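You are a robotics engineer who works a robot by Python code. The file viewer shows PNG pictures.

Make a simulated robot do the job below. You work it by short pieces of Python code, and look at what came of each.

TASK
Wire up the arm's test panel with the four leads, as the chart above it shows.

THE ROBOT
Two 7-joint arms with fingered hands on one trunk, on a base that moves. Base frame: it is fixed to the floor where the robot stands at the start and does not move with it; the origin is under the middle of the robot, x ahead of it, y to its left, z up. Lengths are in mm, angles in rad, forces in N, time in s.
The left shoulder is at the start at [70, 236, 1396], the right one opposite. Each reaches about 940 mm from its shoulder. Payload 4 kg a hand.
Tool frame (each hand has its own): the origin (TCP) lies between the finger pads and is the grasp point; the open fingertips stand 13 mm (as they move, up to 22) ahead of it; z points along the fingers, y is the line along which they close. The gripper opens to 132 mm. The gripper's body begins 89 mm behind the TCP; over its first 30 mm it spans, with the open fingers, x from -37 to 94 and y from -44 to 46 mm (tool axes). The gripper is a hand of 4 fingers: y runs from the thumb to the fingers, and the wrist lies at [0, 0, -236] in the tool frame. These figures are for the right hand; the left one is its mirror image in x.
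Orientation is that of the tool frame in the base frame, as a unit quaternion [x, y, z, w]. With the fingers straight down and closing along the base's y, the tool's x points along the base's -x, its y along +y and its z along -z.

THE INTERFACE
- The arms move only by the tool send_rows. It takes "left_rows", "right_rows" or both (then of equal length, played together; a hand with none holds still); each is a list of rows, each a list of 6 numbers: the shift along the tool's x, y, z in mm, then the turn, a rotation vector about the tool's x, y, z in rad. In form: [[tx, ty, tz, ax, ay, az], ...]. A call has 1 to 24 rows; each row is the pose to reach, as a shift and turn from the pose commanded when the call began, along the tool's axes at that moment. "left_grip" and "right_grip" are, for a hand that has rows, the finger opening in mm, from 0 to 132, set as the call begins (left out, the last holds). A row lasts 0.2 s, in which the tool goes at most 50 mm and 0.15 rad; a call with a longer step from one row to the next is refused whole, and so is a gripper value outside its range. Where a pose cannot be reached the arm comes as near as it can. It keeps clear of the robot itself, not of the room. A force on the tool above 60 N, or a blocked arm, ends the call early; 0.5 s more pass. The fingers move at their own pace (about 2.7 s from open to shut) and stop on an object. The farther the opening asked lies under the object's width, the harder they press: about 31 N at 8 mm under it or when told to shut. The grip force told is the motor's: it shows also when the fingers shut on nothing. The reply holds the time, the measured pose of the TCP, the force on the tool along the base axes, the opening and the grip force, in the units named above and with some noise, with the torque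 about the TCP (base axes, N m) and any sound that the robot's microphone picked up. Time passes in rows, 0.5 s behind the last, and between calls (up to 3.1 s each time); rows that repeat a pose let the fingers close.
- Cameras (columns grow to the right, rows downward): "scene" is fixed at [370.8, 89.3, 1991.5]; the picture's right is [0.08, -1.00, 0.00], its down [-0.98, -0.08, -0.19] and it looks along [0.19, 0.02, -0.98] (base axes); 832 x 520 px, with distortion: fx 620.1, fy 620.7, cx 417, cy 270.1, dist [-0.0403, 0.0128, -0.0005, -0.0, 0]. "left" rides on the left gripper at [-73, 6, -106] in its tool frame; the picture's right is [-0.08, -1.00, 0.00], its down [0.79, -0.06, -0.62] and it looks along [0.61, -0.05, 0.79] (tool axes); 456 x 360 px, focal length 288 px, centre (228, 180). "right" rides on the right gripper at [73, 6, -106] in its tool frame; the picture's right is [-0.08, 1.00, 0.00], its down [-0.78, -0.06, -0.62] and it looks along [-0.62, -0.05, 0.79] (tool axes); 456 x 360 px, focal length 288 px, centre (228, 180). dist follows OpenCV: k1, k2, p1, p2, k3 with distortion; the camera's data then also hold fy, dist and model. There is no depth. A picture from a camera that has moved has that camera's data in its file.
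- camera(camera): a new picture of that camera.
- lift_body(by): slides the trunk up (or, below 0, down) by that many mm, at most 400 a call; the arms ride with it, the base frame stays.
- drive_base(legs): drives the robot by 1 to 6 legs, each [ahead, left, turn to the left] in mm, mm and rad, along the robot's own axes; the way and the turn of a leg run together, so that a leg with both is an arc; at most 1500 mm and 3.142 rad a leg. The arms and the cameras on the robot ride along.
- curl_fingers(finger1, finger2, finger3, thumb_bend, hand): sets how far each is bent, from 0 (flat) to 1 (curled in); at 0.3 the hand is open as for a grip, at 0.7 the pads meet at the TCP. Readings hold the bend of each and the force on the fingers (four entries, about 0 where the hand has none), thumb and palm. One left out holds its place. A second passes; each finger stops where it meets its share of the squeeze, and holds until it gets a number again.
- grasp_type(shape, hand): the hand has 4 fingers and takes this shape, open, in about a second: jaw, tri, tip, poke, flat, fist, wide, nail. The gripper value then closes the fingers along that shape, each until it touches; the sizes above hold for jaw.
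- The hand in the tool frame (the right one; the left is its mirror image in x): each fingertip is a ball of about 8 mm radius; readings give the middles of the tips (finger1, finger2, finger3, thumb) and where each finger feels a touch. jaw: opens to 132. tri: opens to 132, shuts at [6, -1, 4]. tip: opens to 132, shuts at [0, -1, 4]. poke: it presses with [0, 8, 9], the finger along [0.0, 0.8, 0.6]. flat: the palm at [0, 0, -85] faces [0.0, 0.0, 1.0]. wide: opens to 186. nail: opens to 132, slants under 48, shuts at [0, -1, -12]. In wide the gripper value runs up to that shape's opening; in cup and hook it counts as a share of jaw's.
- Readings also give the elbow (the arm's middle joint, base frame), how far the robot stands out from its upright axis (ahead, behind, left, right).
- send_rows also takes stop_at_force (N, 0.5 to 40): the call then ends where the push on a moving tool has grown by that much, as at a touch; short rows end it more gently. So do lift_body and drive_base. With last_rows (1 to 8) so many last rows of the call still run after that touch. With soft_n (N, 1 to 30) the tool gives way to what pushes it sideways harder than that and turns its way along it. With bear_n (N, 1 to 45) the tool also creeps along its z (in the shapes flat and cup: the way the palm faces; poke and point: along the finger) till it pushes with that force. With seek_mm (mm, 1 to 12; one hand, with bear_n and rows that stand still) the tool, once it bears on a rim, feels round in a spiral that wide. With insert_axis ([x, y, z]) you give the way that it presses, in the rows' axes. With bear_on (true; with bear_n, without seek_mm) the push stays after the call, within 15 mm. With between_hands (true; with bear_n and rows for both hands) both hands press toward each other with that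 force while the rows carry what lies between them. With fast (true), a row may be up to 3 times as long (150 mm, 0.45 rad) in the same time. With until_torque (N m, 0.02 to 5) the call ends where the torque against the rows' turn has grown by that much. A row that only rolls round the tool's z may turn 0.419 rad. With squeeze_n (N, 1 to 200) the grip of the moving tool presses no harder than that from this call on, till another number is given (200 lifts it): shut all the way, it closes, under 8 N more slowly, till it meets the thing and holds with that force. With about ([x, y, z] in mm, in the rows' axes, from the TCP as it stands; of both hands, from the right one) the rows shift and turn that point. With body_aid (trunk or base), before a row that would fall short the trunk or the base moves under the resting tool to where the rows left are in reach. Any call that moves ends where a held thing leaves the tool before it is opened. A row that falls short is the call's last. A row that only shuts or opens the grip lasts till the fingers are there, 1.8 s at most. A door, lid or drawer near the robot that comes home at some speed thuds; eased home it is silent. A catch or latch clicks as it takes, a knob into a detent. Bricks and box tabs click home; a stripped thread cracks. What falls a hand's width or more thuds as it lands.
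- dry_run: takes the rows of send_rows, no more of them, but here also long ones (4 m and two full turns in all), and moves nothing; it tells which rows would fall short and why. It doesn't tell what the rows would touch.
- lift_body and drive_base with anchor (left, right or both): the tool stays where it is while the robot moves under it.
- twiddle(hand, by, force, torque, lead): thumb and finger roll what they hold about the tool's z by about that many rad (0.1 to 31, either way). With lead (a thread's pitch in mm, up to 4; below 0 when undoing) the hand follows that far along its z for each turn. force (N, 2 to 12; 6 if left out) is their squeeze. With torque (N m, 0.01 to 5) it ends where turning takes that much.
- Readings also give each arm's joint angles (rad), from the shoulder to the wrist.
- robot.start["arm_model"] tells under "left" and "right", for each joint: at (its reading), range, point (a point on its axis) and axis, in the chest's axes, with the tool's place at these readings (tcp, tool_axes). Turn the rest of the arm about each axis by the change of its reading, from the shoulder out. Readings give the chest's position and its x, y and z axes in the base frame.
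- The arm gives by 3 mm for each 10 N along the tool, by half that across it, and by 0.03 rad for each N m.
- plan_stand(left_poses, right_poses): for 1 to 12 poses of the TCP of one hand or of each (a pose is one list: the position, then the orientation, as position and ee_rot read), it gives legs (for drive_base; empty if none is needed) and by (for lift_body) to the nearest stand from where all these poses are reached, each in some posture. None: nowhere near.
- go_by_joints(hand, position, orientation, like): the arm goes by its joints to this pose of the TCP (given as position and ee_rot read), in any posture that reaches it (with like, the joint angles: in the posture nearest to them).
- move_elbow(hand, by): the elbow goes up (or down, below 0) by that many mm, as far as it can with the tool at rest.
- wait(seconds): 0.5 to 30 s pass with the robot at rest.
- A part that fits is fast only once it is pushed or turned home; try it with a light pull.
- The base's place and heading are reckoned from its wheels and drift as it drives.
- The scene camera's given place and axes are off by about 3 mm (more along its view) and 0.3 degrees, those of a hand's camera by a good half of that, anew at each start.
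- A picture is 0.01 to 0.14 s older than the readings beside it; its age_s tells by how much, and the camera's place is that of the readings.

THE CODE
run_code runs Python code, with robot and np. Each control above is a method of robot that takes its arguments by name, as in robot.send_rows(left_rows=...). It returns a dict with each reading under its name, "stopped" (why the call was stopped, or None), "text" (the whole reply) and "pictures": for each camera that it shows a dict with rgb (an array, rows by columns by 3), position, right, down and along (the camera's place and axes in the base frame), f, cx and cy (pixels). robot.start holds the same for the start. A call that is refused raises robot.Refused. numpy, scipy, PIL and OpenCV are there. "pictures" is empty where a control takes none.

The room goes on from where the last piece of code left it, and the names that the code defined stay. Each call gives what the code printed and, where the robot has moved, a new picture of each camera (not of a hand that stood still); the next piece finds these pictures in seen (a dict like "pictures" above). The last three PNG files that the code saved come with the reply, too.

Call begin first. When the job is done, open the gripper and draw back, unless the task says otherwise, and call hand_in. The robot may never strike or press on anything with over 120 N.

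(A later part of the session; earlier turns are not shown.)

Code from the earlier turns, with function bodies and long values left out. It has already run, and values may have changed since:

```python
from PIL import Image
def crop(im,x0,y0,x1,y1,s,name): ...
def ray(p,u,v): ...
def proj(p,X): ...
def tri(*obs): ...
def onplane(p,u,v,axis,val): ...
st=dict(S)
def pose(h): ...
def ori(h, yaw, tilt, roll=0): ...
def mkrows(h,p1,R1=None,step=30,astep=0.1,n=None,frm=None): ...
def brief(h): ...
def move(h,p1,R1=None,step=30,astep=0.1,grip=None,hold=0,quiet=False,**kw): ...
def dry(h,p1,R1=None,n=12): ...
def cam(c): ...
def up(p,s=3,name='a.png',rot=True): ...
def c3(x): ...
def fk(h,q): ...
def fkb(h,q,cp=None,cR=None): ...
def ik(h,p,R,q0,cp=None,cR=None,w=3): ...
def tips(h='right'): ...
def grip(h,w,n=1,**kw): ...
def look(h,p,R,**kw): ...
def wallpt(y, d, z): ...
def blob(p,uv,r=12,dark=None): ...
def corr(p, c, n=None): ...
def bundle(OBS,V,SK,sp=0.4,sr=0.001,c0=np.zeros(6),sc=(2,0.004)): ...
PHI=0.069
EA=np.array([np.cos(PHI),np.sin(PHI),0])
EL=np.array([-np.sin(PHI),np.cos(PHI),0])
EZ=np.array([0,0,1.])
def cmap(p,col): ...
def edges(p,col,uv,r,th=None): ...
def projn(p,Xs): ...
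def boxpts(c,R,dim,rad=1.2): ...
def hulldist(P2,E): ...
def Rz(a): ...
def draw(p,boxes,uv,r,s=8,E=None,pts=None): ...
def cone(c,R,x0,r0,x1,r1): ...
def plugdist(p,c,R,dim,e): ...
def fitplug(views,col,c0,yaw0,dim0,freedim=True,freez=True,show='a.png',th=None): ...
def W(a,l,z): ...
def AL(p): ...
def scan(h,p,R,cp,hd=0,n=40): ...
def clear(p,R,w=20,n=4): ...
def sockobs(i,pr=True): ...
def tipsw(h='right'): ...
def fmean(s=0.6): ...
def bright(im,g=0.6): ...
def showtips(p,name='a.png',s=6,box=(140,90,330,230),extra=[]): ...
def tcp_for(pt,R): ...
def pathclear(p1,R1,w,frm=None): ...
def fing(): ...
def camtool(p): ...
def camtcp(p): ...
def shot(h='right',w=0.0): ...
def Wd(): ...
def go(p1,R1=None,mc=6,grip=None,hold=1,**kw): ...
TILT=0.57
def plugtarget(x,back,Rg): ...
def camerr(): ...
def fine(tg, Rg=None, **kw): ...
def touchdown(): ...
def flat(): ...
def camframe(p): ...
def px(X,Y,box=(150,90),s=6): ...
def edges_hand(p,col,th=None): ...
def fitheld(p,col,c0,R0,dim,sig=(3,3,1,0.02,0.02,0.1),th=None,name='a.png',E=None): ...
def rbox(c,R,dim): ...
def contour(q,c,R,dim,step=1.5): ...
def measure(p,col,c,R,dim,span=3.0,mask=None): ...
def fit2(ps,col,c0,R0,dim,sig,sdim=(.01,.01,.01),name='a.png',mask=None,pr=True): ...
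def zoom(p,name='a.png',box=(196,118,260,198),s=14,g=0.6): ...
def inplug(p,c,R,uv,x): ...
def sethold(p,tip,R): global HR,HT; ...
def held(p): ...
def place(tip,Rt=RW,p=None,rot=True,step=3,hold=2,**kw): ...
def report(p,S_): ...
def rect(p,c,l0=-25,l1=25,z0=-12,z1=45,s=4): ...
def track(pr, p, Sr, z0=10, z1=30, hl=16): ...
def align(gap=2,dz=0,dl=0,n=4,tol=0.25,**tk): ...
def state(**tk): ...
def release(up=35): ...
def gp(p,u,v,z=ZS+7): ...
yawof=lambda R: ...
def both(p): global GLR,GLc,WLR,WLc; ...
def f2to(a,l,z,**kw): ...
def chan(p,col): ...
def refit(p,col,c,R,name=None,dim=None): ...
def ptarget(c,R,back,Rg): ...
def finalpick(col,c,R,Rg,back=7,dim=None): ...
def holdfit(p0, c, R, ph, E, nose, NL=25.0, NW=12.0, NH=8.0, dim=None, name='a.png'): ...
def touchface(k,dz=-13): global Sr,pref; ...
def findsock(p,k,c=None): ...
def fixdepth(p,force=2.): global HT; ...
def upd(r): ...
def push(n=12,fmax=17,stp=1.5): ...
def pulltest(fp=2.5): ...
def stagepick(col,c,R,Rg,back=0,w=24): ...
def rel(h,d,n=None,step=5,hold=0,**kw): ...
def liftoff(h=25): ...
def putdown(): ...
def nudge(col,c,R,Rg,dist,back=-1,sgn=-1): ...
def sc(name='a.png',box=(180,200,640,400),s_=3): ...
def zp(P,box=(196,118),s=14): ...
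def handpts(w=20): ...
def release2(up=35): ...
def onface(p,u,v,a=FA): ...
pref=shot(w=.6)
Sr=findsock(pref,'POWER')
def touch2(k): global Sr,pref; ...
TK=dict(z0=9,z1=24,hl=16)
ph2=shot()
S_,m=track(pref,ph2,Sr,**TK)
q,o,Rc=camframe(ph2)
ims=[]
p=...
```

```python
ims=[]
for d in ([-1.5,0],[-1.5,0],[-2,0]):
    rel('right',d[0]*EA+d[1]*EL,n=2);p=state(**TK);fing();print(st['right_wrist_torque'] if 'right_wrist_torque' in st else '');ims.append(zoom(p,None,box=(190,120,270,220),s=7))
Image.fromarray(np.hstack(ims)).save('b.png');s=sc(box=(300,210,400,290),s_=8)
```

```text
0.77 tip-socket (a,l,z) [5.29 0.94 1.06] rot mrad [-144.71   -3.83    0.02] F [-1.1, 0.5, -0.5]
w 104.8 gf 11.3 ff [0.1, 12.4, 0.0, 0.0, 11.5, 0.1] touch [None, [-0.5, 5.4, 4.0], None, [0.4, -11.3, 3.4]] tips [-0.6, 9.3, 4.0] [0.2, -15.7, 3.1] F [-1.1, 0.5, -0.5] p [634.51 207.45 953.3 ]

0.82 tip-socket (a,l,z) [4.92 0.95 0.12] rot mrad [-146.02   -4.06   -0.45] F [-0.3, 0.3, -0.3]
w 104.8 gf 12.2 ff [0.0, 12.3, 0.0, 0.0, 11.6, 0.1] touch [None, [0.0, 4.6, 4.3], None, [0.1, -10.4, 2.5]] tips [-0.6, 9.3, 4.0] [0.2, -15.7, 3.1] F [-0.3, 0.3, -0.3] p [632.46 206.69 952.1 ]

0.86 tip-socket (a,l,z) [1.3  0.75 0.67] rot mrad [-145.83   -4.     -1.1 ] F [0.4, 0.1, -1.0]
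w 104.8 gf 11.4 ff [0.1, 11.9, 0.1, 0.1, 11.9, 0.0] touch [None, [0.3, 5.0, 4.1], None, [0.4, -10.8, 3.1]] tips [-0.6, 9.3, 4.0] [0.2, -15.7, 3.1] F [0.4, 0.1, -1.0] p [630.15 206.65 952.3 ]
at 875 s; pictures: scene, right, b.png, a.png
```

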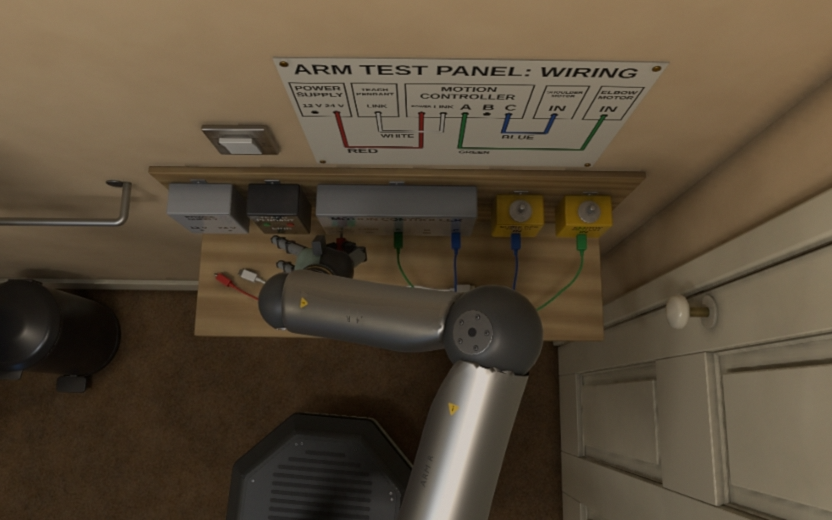

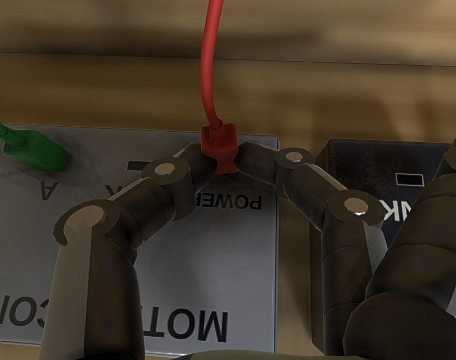

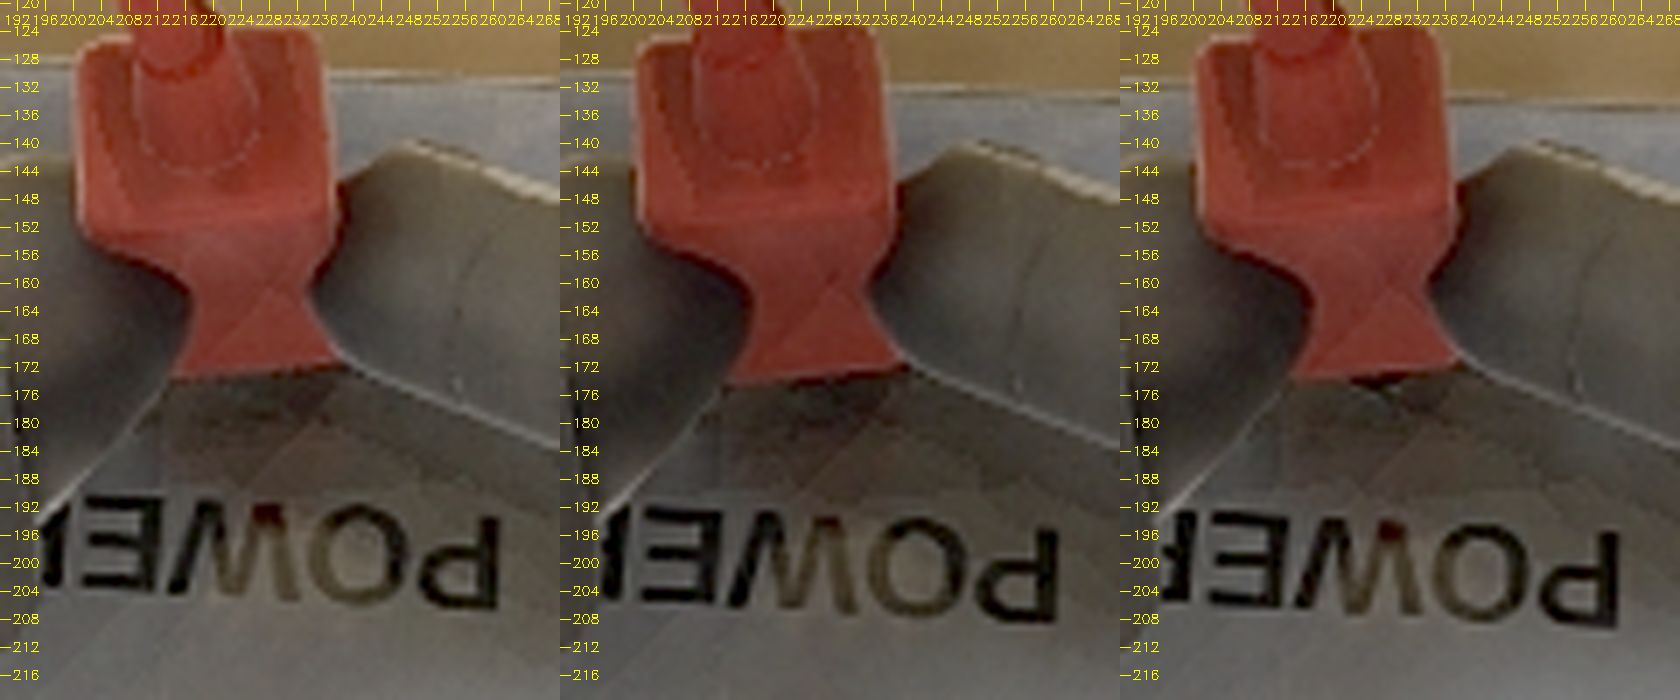

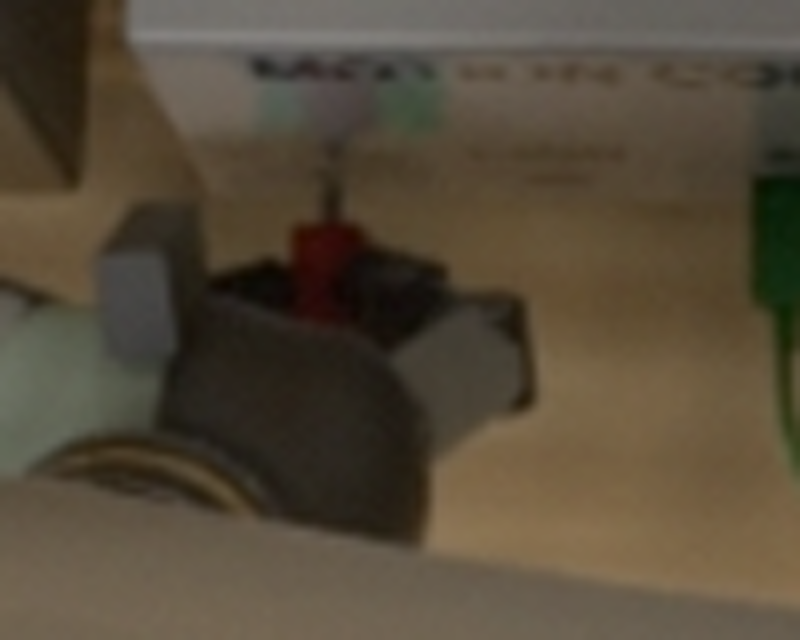

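```python
go(W(606,195,925),ori('right',PHI+0.0,TILT),step=10,hold=0,mc=3)
go(W(606,172,868),ori('right',PHI-0.05,TILT),step=14,hold=0)
go(W(606,160,848),ori('right',PHI-0.5,TILT),step=10,hold=1);fing()
p=shot();zoom(p,'b.png',box=(170,90,300,200),s=6);s=sc(box=(120,200,580,400))
```

```text
at [606.95 195.82 925.8 ] err [0.95 0.82 0.8 ] aerr 0.006 F [-0.8  0.1 -1. ] gf 11.8 clr (12.3, 'sp', 'pend') J [ 1.8  0.4 -2.2  2.  -1.  -0.6  1.5]
at [606.77 171.47 867.8 ] err [ 0.77 -0.53 -0.2 ] aerr 0.003 F [0.3 0.  0. ] gf 12.0 clr (29.2, 'sp', 'pend') J [ 1.7  0.4 -2.2  2.  -0.9 -0.7  1.4]
at [604.44 159.61 847.7 ] err [-1.56 -0.39 -0.3 ] aerr 0.008 F [0.1 0.4 0.1] gf 12.0 clr (22.4, 'spk', 'ctrl') J [ 1.5  0.3 -2.1  1.8 -1.3 -0.7  2. ]
w 104.8 gf 12.0 ff [0.0, 11.8, 0.0, 0.0, 11.9, 0.2] touch [None, [0.1, 5.2, 3.7], None, [0.9, -11.4, 2.4]] tips [-0.6, 9.3, 4.0] [0.2, -15.7, 3.1] F [0.1, 0.4, 0.1] p [604.44 159.61 847.7 ]
at 879 s; pictures: scene, right, b.png, a.png
```

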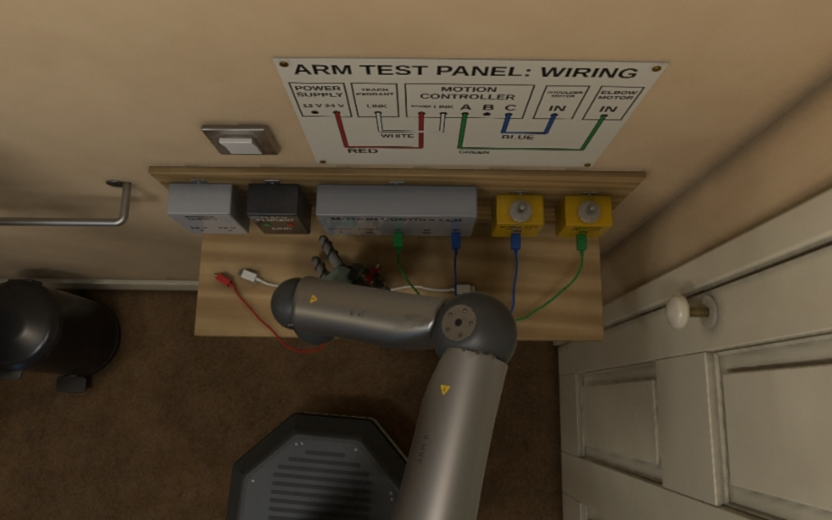

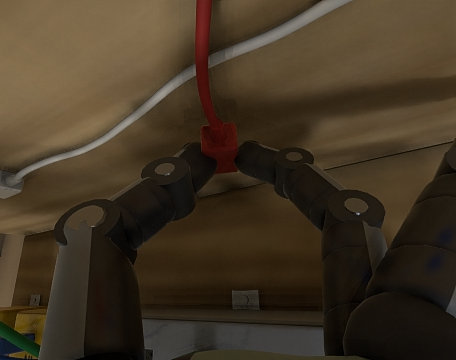

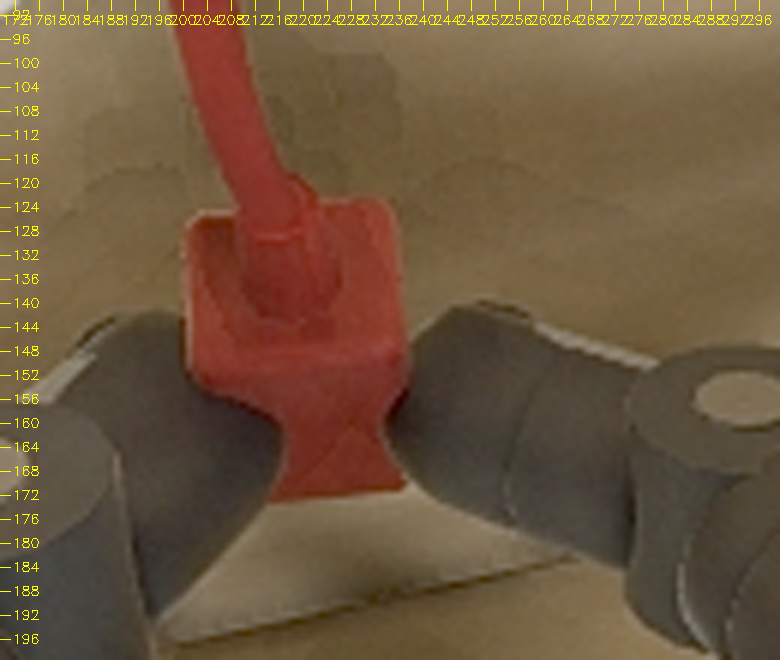

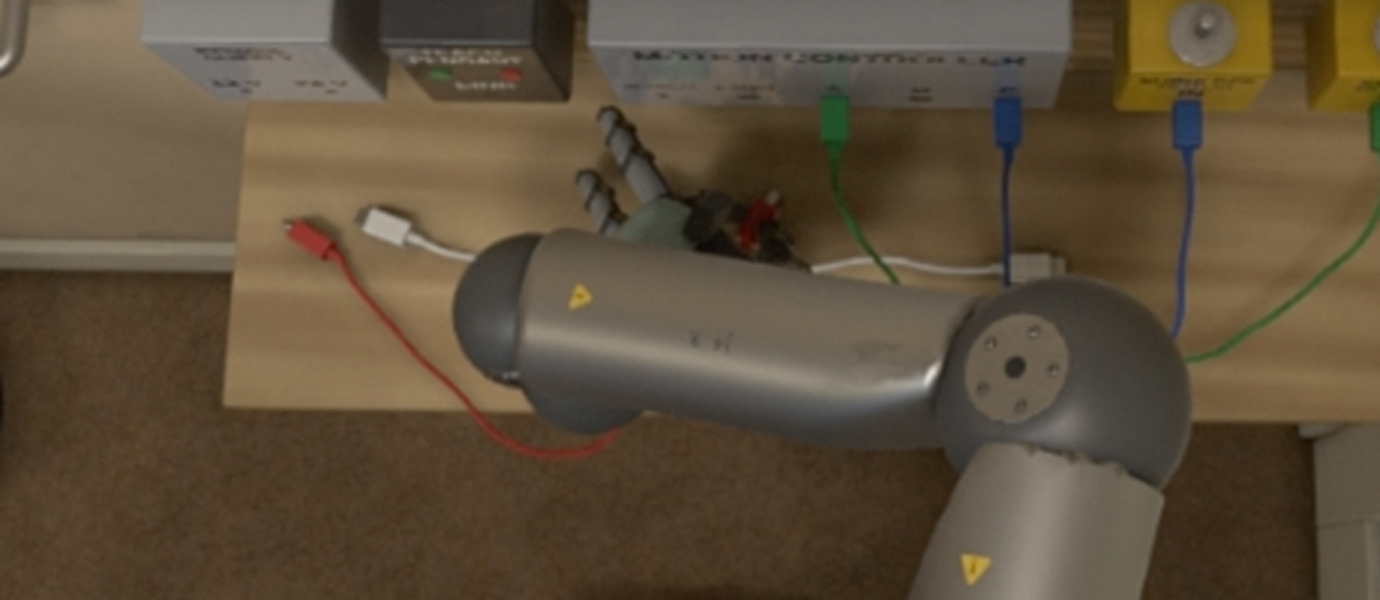

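```python
rel('right',[0,0,-12],step=0.5,stop_at_force=2.5);fmean();fing()
p1=shot()
grip('right',24);grip('right',24,2);fing();rel('right',[0,0,3],step=2);fmean(0.6)
p=shot();Image.fromarray(np.hstack([zoom(q,None,box=(170,90,300,200),s=6) for q in (p1,p)])).save('b.png')
c,R=refit(p,'red',gp(p,222,148),Rz(PHI-0.47),'a.png');c,R=refit(p,'red',c,R,'a.png')
```

```text
w 104.8 gf 11.4 ff [0.0, 12.1, 0.1, 0.0, 12.0, 0.0] touch [None, [0.2, 4.9, 4.0], None, [-0.1, -10.7, 3.1]] tips [-0.6, 9.3, 4.0] [0.2, -15.7, 3.1] F [0.6, -0.5, 1.5] p [603.84 159.55 834.8 ]
w 24.8 gf 0.1 ff [0.0, 0.0, 0.1, 0.0, 0.0, 0.0] touch None tips [0.3, 20.6, 4.4] [-0.3, -22.5, 2.5] F [0.5, 0.1, -0.3] p [605.97 160.   834.7 ]
red [606.65 153.39 826.84] yaw -0.436
red [606.62 153.4  826.84] yaw -0.437
at 888 s; pictures: scene, right, b.png, a.png
```

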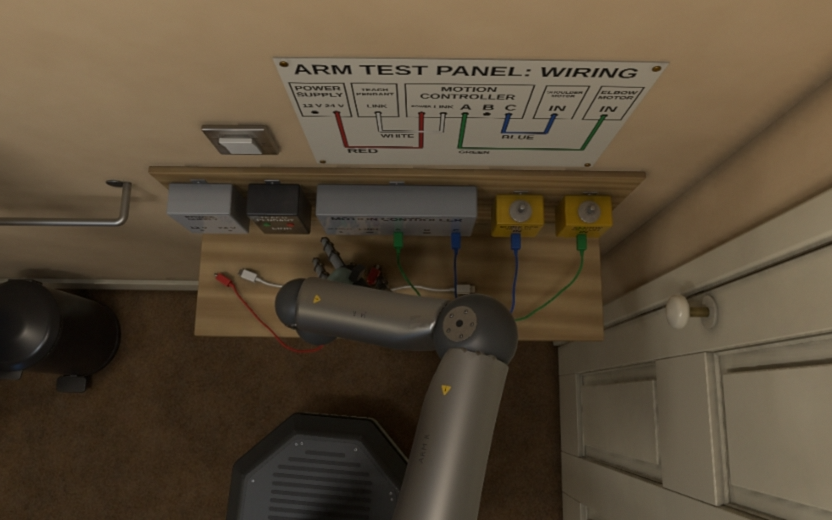

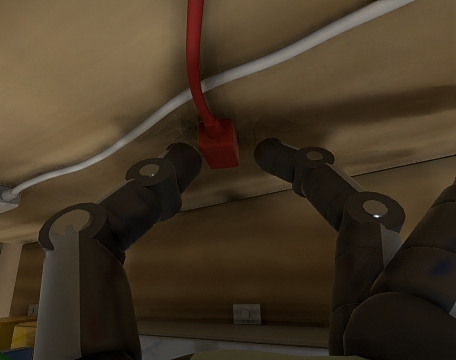

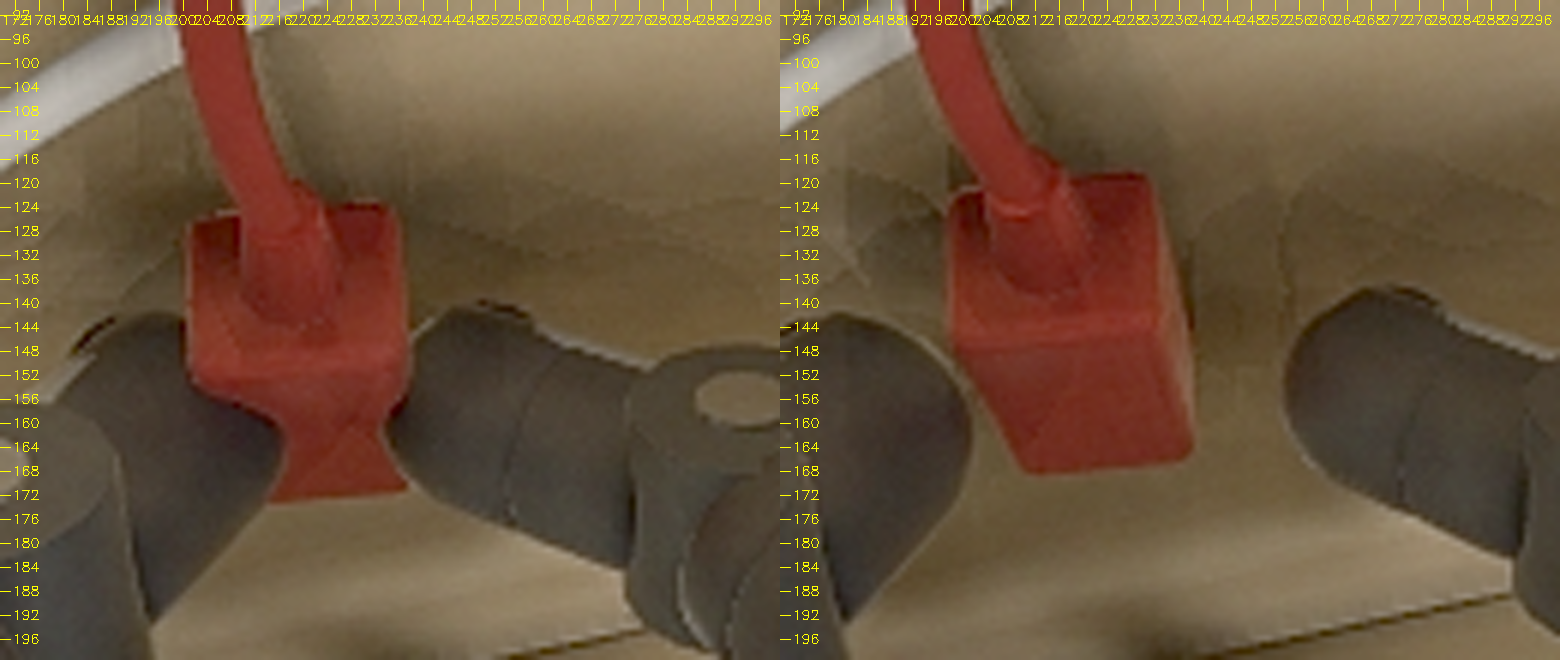

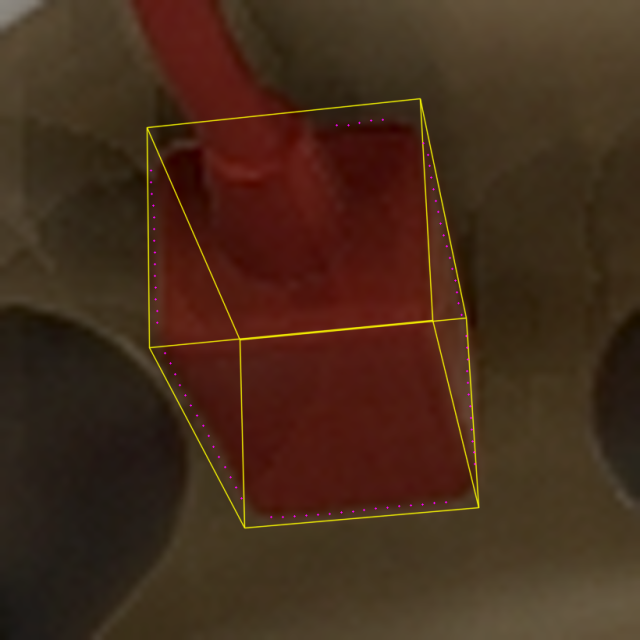

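```python
Rg=ori('right',PHI+yawof(R)+0.055,TILT)
fine(ptarget(c,R,6,Rg)+[0,0,5],Rg,stop_at_force=3)
p=shot(w=.5);c,R=refit(p,'red',c,R,'a.png');Rg=ori('right',PHI+yawof(R)+0.055,TILT)
c,R,p0,pg,ph=finalpick('red',c,R,Rg,back=6)
ims=[zoom(q,None,box=(170,90,300,200),s=5) for q in (p0,pg,ph)]
Image.fromarray(np.hstack(ims)).save('b.png');print([k for k in st])
```

```text
red [607.09 154.95 826.87] yaw -0.424
red [605.62 154.9  826.86] yaw -0.428
err [ 0.03 -0.43  0.27]
  >> stopped in row 13 (right hand): the force on the tool changed by as much as was asked; the commanded pose now lies on the row's line, as far along as the tool got
w 24.0 gf 0.0 ff [0.1, 0.0, 0.0, 0.0, 2.8, 0.0] touch [None, None, None, [6.3, -23.9, 14.1]] tips [0.3, 20.6, 4.4] [0.8, -22.2, 3.4] F [-0.7, -0.6, 3.3] p [598.39 157.62 834.9 ]
red [607.75 153.02 826.88] yaw -0.431
w 11.1 gf 31.1 ff [0.0, 21.0, 0.0, 0.1, 23.2, 0.0] touch [None, [0.0, 8.4, 5.7], None, [-0.1, -9.3, 4.3]] tips [0.1, 12.4, 4.5] [0.0, -14.6, 2.4] F [-0.2, -0.7, 1.7] p [598.47 157.31 834.8 ]
w 11.2 gf 13.8 ff [0.0, 14.5, 0.1, 0.0, 14.5, 0.0] touch [None, [0.6, 7.9, 4.8], None, [0.1, -7.9, 4.4]] tips [-0.3, 13.3, 5.4] [0.0, -14.6, 2.4] F [-0.3, -0.5, 0.3] p [598.93 158.18 849.9 ]
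[22.9, 99.9, -9.8] [-23.2, 102.8, -13.2]
w 102.2 gf 14.7 ff [0.0, 14.7, 0.0, 0.0, 14.6, 0.1] touch [None, [-0.1, 7.7, 5.2], None, [0.0, -7.8, 3.5]] tips [-0.3, 13.3, 5.4] [0.0, -14.6, 2.4] F [1.0, 0.2, -0.1] p [598.93 158.18 849.9 ]
['stopped', 'text', 't', 'left_position', 'left_ee_rot', 'left_wrist_force', 'left_ft_torque', 'left_gripper_width', 'left_gripper_force', 'left_shape', 'left_bend', 'left_finger forces', 'left_fingertips', 'left_joint angles', 'left_elbow', 'right_position', 'right_ee_rot', 'right_wrist_force', 'right_ft_torque', 'right_gripper_width', 'right_gripper_force', 'right_shape', 'right_bend', 'right_finger forces', 'right_fingertips', 'right_joint angles', 'right_elbow', 'trunk travel left (down, up)', 'robot x, y, heading', 'stands out', 'chest position', 'chest axes', 'pictures', 'arm_model', "right joints allow a turn about the tool's z of", 'the right forearm leant on something, up to 4 N', 'taken', 'left_mean force', 'right_mean force', "left joints allow a turn about the tool's z of", 'stopped in row 14 (right hand)', 'stopped in row 12 (right hand)', 'stopped in row 15 (right hand)', 'stopped in row 16 (right hand)', 'heard', 'stopped in row 20 (right hand)', 'stopped in row 10 (right hand)', 'stopped in row 3 (right hand)', 'stopped in row 13 (right hand)', 'stopped in row 18 (right hand)', 'stopped in row 11 (right hand)', 'stopped in row 2 (right hand)', 'stopped in row 9 (right hand)', 'stopped in row 22 (right hand)', 'right_touch']
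at 901 s; pictures: scene, right, a.png, b.png
```

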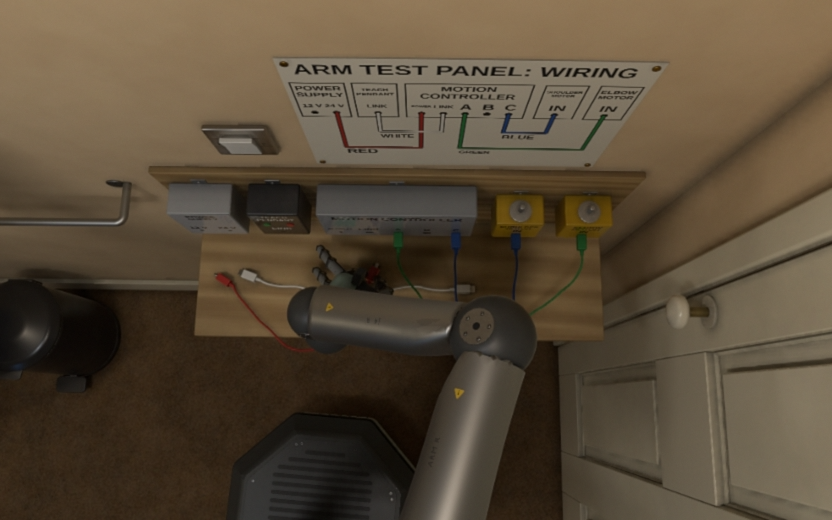

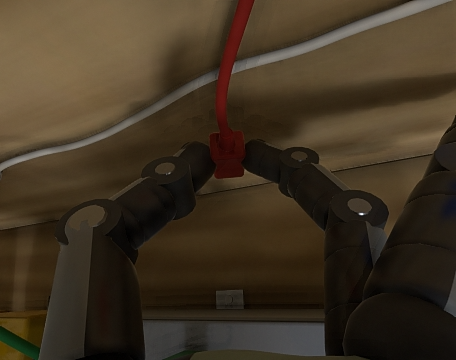

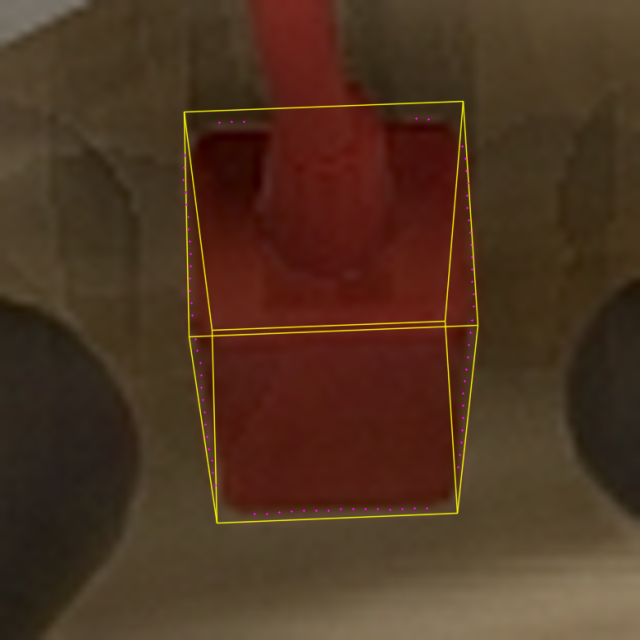

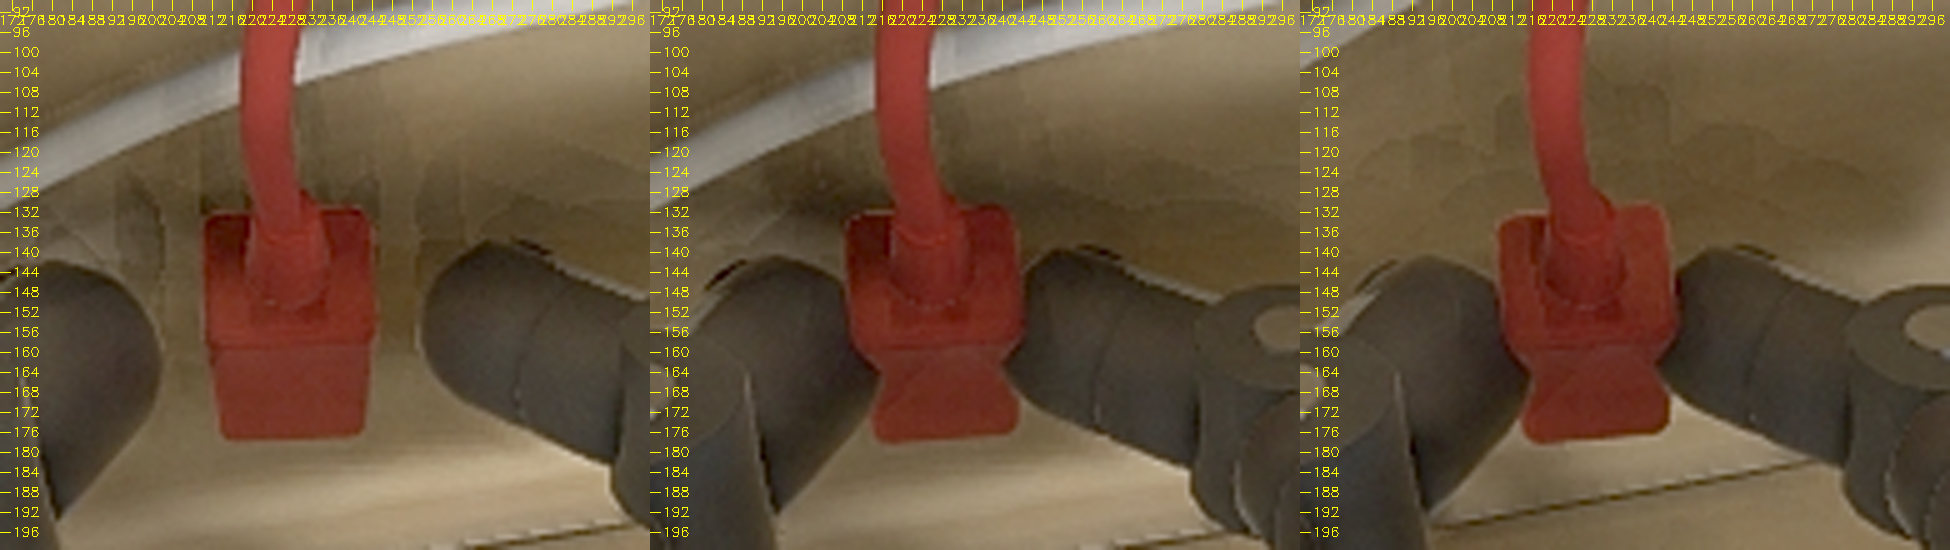

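```python
flat()
go(W(602,168,872),ori('right',PHI+0.0,TILT),step=10)
go(W(603,203,932),ori('right',PHI+0.05,TILT),step=10,hold=2);fing()
ph=shot(w=.6);zoom(ph,'b.png');
```

```text
[23.2, 100.6, -10.5] [-23.2, 102.8, -13.2]
at [601.43 168.23 871.7 ] err [-0.57  0.23 -0.3 ] aerr 0.008 F [-0.4  0.1 -0.6] gf 14.2 clr (27.8, 'spk', 'shelf') J [ 1.6  0.5 -2.2  2.  -0.8 -0.7  1.3]
at [602.98 203.71 931.6 ] err [-0.02  0.71 -0.4 ] aerr 0.01 F [-0.3  0.4 -0.4] gf 14.1 clr (31.1, 'thk2', 'p_A') J [ 1.7  0.4 -2.1  2.  -1.  -0.6  1.4]
w 104.0 gf 14.1 ff [0.1, 14.5, 0.0, 0.1, 14.5, 0.0] touch [None, [0.5, 7.6, 4.8], None, [0.1, -7.7, 4.3]] tips [-0.3, 13.3, 5.4] [0.0, -14.6, 2.4] F [-0.3, 0.4, -0.4] p [602.98 203.71 931.6 ]
at 907 s; pictures: scene, right, b.png
```

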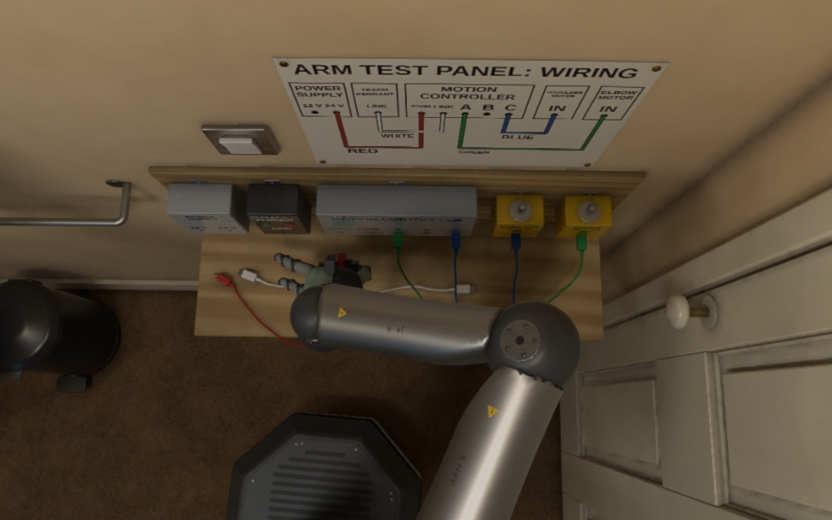

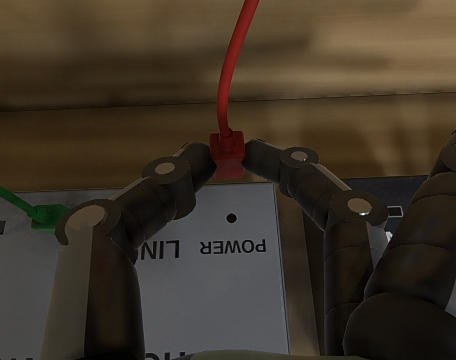

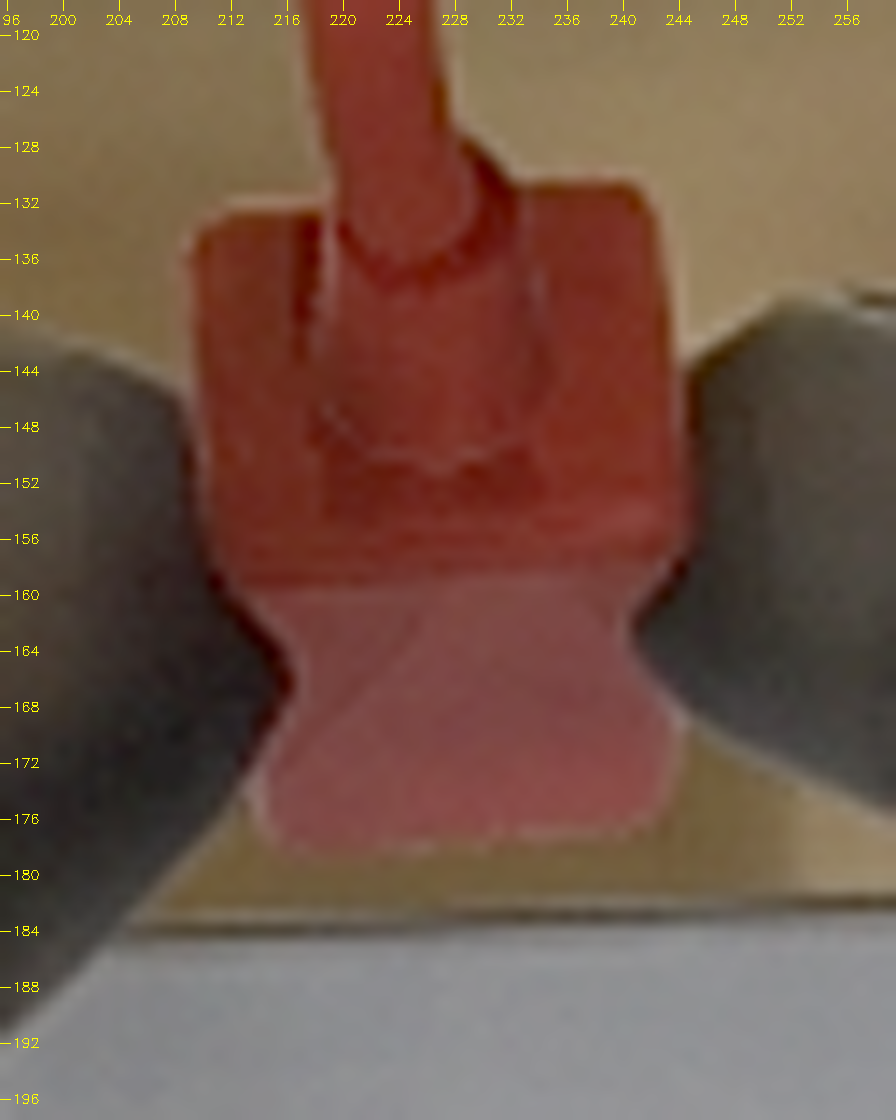

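```python
E=zp([(190,270),(196,360),(204,460),(657,220),(667,290),(676,360),(240,211),(300,209),(550,182),(610,180),(310,857),(450,847),(600,835),(262,800),(679,760)])
holdfit(p0,c,R,ph,E,None,NL=23.6,NW=5.7,NH=5.7)
p=shot();Sx=findsock(p,'POWER');report(p,Sx)
place(Sx-4*EA-10*EZ,p=p,step=4)
pref=shot(w=.6);Sr=findsock(pref,'POWER');report(pref,Sr);zoom(pref,'c.png',box=(190,120,270,230),s=8)
t,Rh=pref['tcp'];e=Sr+9.6*EA-held(pref)[0];print(AL(t+e),clear(t+e,Rh,14,6))
rel('right',[0,0,Sr[2]-held(pref)[0][2]],step=3,hold=1)
p,S_=align(gap=2.5,dz=0,tol=0.35,**TK);zoom(p,'b.png',box=(190,120,270,230),s=8);fing()
```

```text
shift [0.1  0.19 0.21] rot [-38.76   1.26  33.25] dim [28.   15.73 13.99] res [ 0.1  0.1 -0.2 -0.5  0.   0.3  0.2 -0.6  0.6 -0.2 -0.4  0.   0.3  0.2  0.1]
tip in tool [-24.35  -1.2   24.91] plug rot in world [-40.7    1.93  13.18]
POWER [661.   202.89 946.02] size 6.5 6.375 area 29.859375
tip-socket (a,l,z) [-23.74  -0.01 -21.51] rot mrad [-40.7    1.93  13.18] F [0.0, -0.8, -0.7]
POWER [661.   204.78 945.49] size 6.25 6.375 area 30.390625
tip-socket (a,l,z) [ -2.53  -0.26 -10.34] rot mrad [-0.16  2.73  6.43] F [0.7, -0.4, -0.6]
[636.65 204.45 953.36] [(5.5, 'sp', 'pend'), (6.5, 'spk', 'btn1'), (7.6, 'sp', 'btn2'), (9.1, 'sp', 'btn1'), (9.3, 'spk', 'pend'), (11.5, 'th', 'ctrl')]
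0.96 tip-socket (a,l,z) [-2.9  -0.04 -0.26] rot mrad [0.48 3.48 5.45] F [-0.6, -0.4, -0.8]
w 104.4 gf 14.8 ff [0.1, 14.5, 0.0, 0.1, 14.5, 0.1] touch [None, [-0.7, 8.2, 5.3], None, [0.3, -8.1, 3.2]] tips [-0.3, 13.3, 5.4] [0.0, -14.6, 2.4] F [-0.6, -0.4, -0.8] p [624.08 203.06 953.  ]
at 911 s; pictures: scene, right, a.png, c.png, b.png
```

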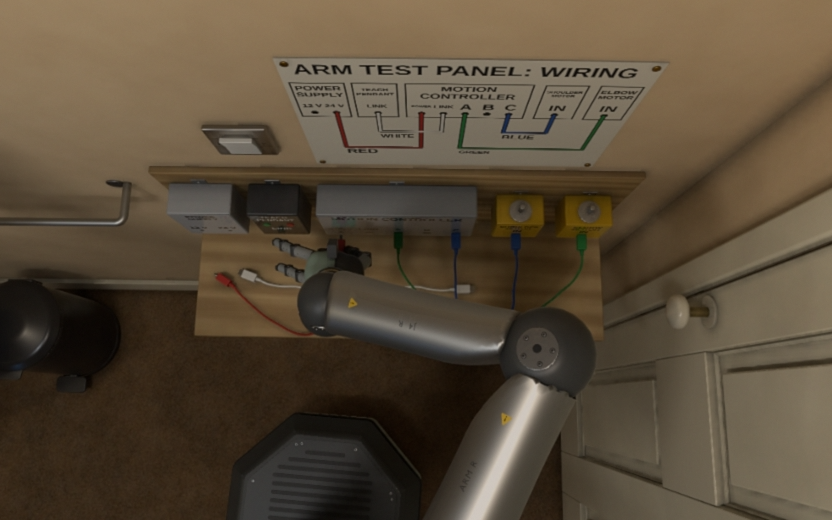

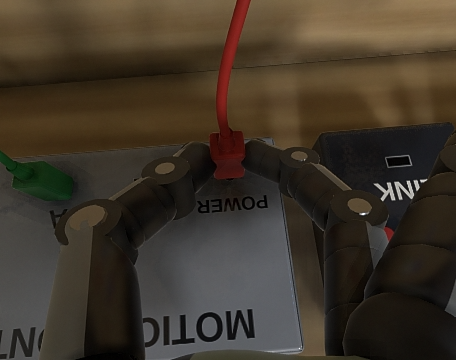

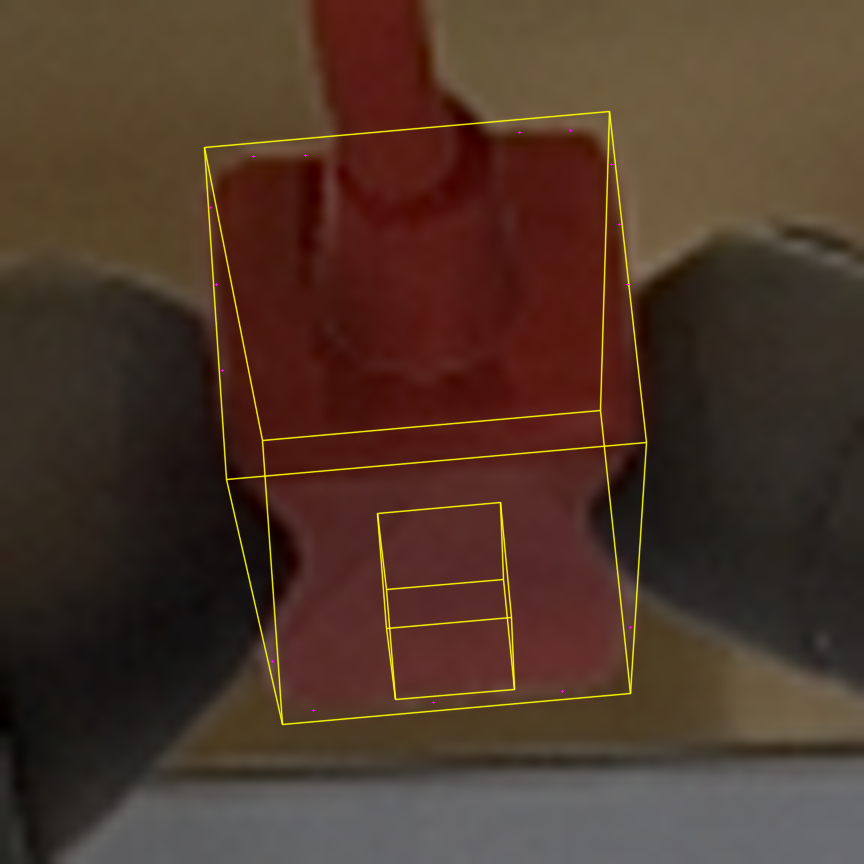

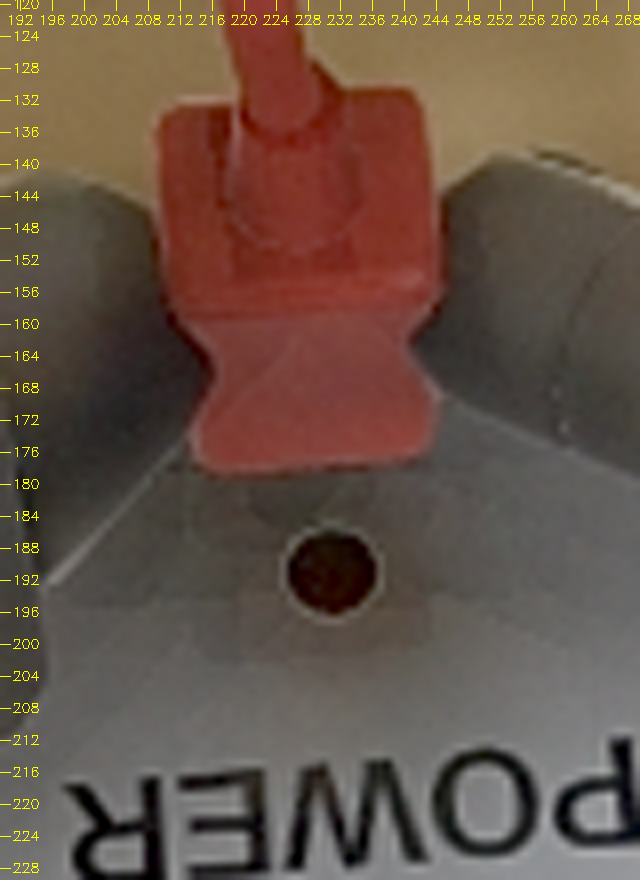

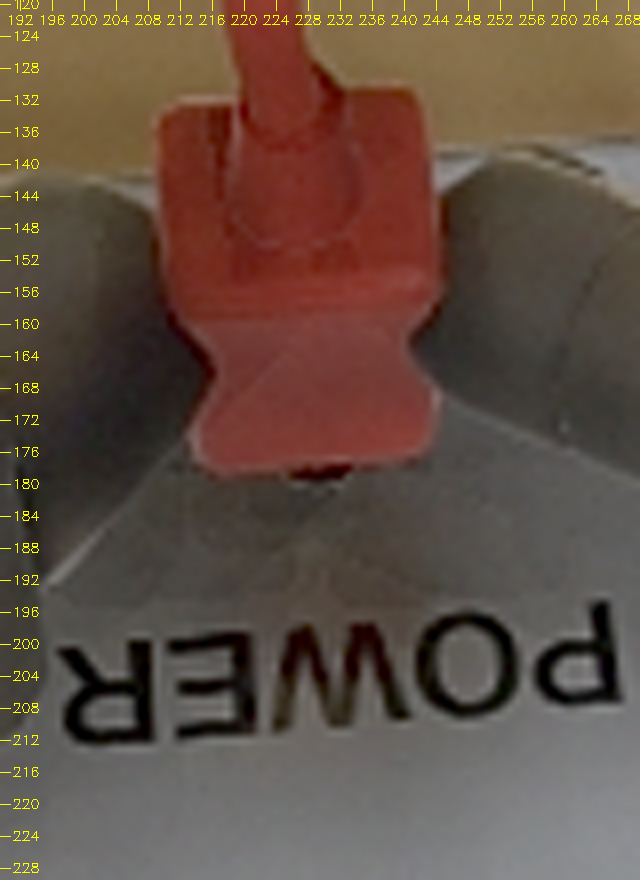

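```python
ims=[];w0=Wd()
for i in range(5):
    rel('right',1.5*EA,n=2);p=state(**TK);print('   gap',round(Wd(),1),st['right_ft_torque'],st['right_finger forces']);ims.append(zoom(p,None,box=(196,120,260,215),s=6))
    if Wd()<w0-2 or np.array(st['right_wrist_force'])@EA<-5:break
Image.fromarray(np.hstack(ims)).save('b.png')
```

```text
0.94 tip-socket (a,l,z) [-2.7  -0.14  0.08] rot mrad [-1.09  2.55  4.98] F [-0.2, 0.5, -1.2]
   gap 10.9 [0.0, -0.01, 0.01] [0.0, 14.5, 0.0, 0.0, 14.4, 0.0]
0.94 tip-socket (a,l,z) [-0.62 -0.37  0.31] rot mrad [1.8  1.91 6.42] F [0.1, 0.9, 0.8]
   gap 10.9 [0.01, -0.04, -0.05] [0.0, 14.5, 0.1, 0.0, 14.5, 0.1]
0.92 tip-socket (a,l,z) [ 1.13 -0.78 -0.3 ] rot mrad [1.33 2.61 4.32] F [0.0, 0.9, -0.2]
   gap 10.9 [0.02, 0.01, -0.01] [0.1, 14.4, 0.0, 0.0, 14.5, 0.0]
0.93 tip-socket (a,l,z) [ 2.49  0.16 -0.25] rot mrad [-0.66  3.06  6.79] F [0.1, 0.2, 0.2]
   gap 10.9 [-0.02, 0.02, 0.01] [0.0, 14.6, 0.1, 0.0, 14.4, 0.1]
0.92 tip-socket (a,l,z) [4.35 0.08 0.19] rot mrad [0.42 2.57 6.89] F [-2.0, 0.9, -0.8]
   gap 10.9 [0.0, 0.0, -0.02] [0.0, 14.9, 0.0, 0.0, 14.4, 0.0]
at 918 s; pictures: scene, right, b.png
```

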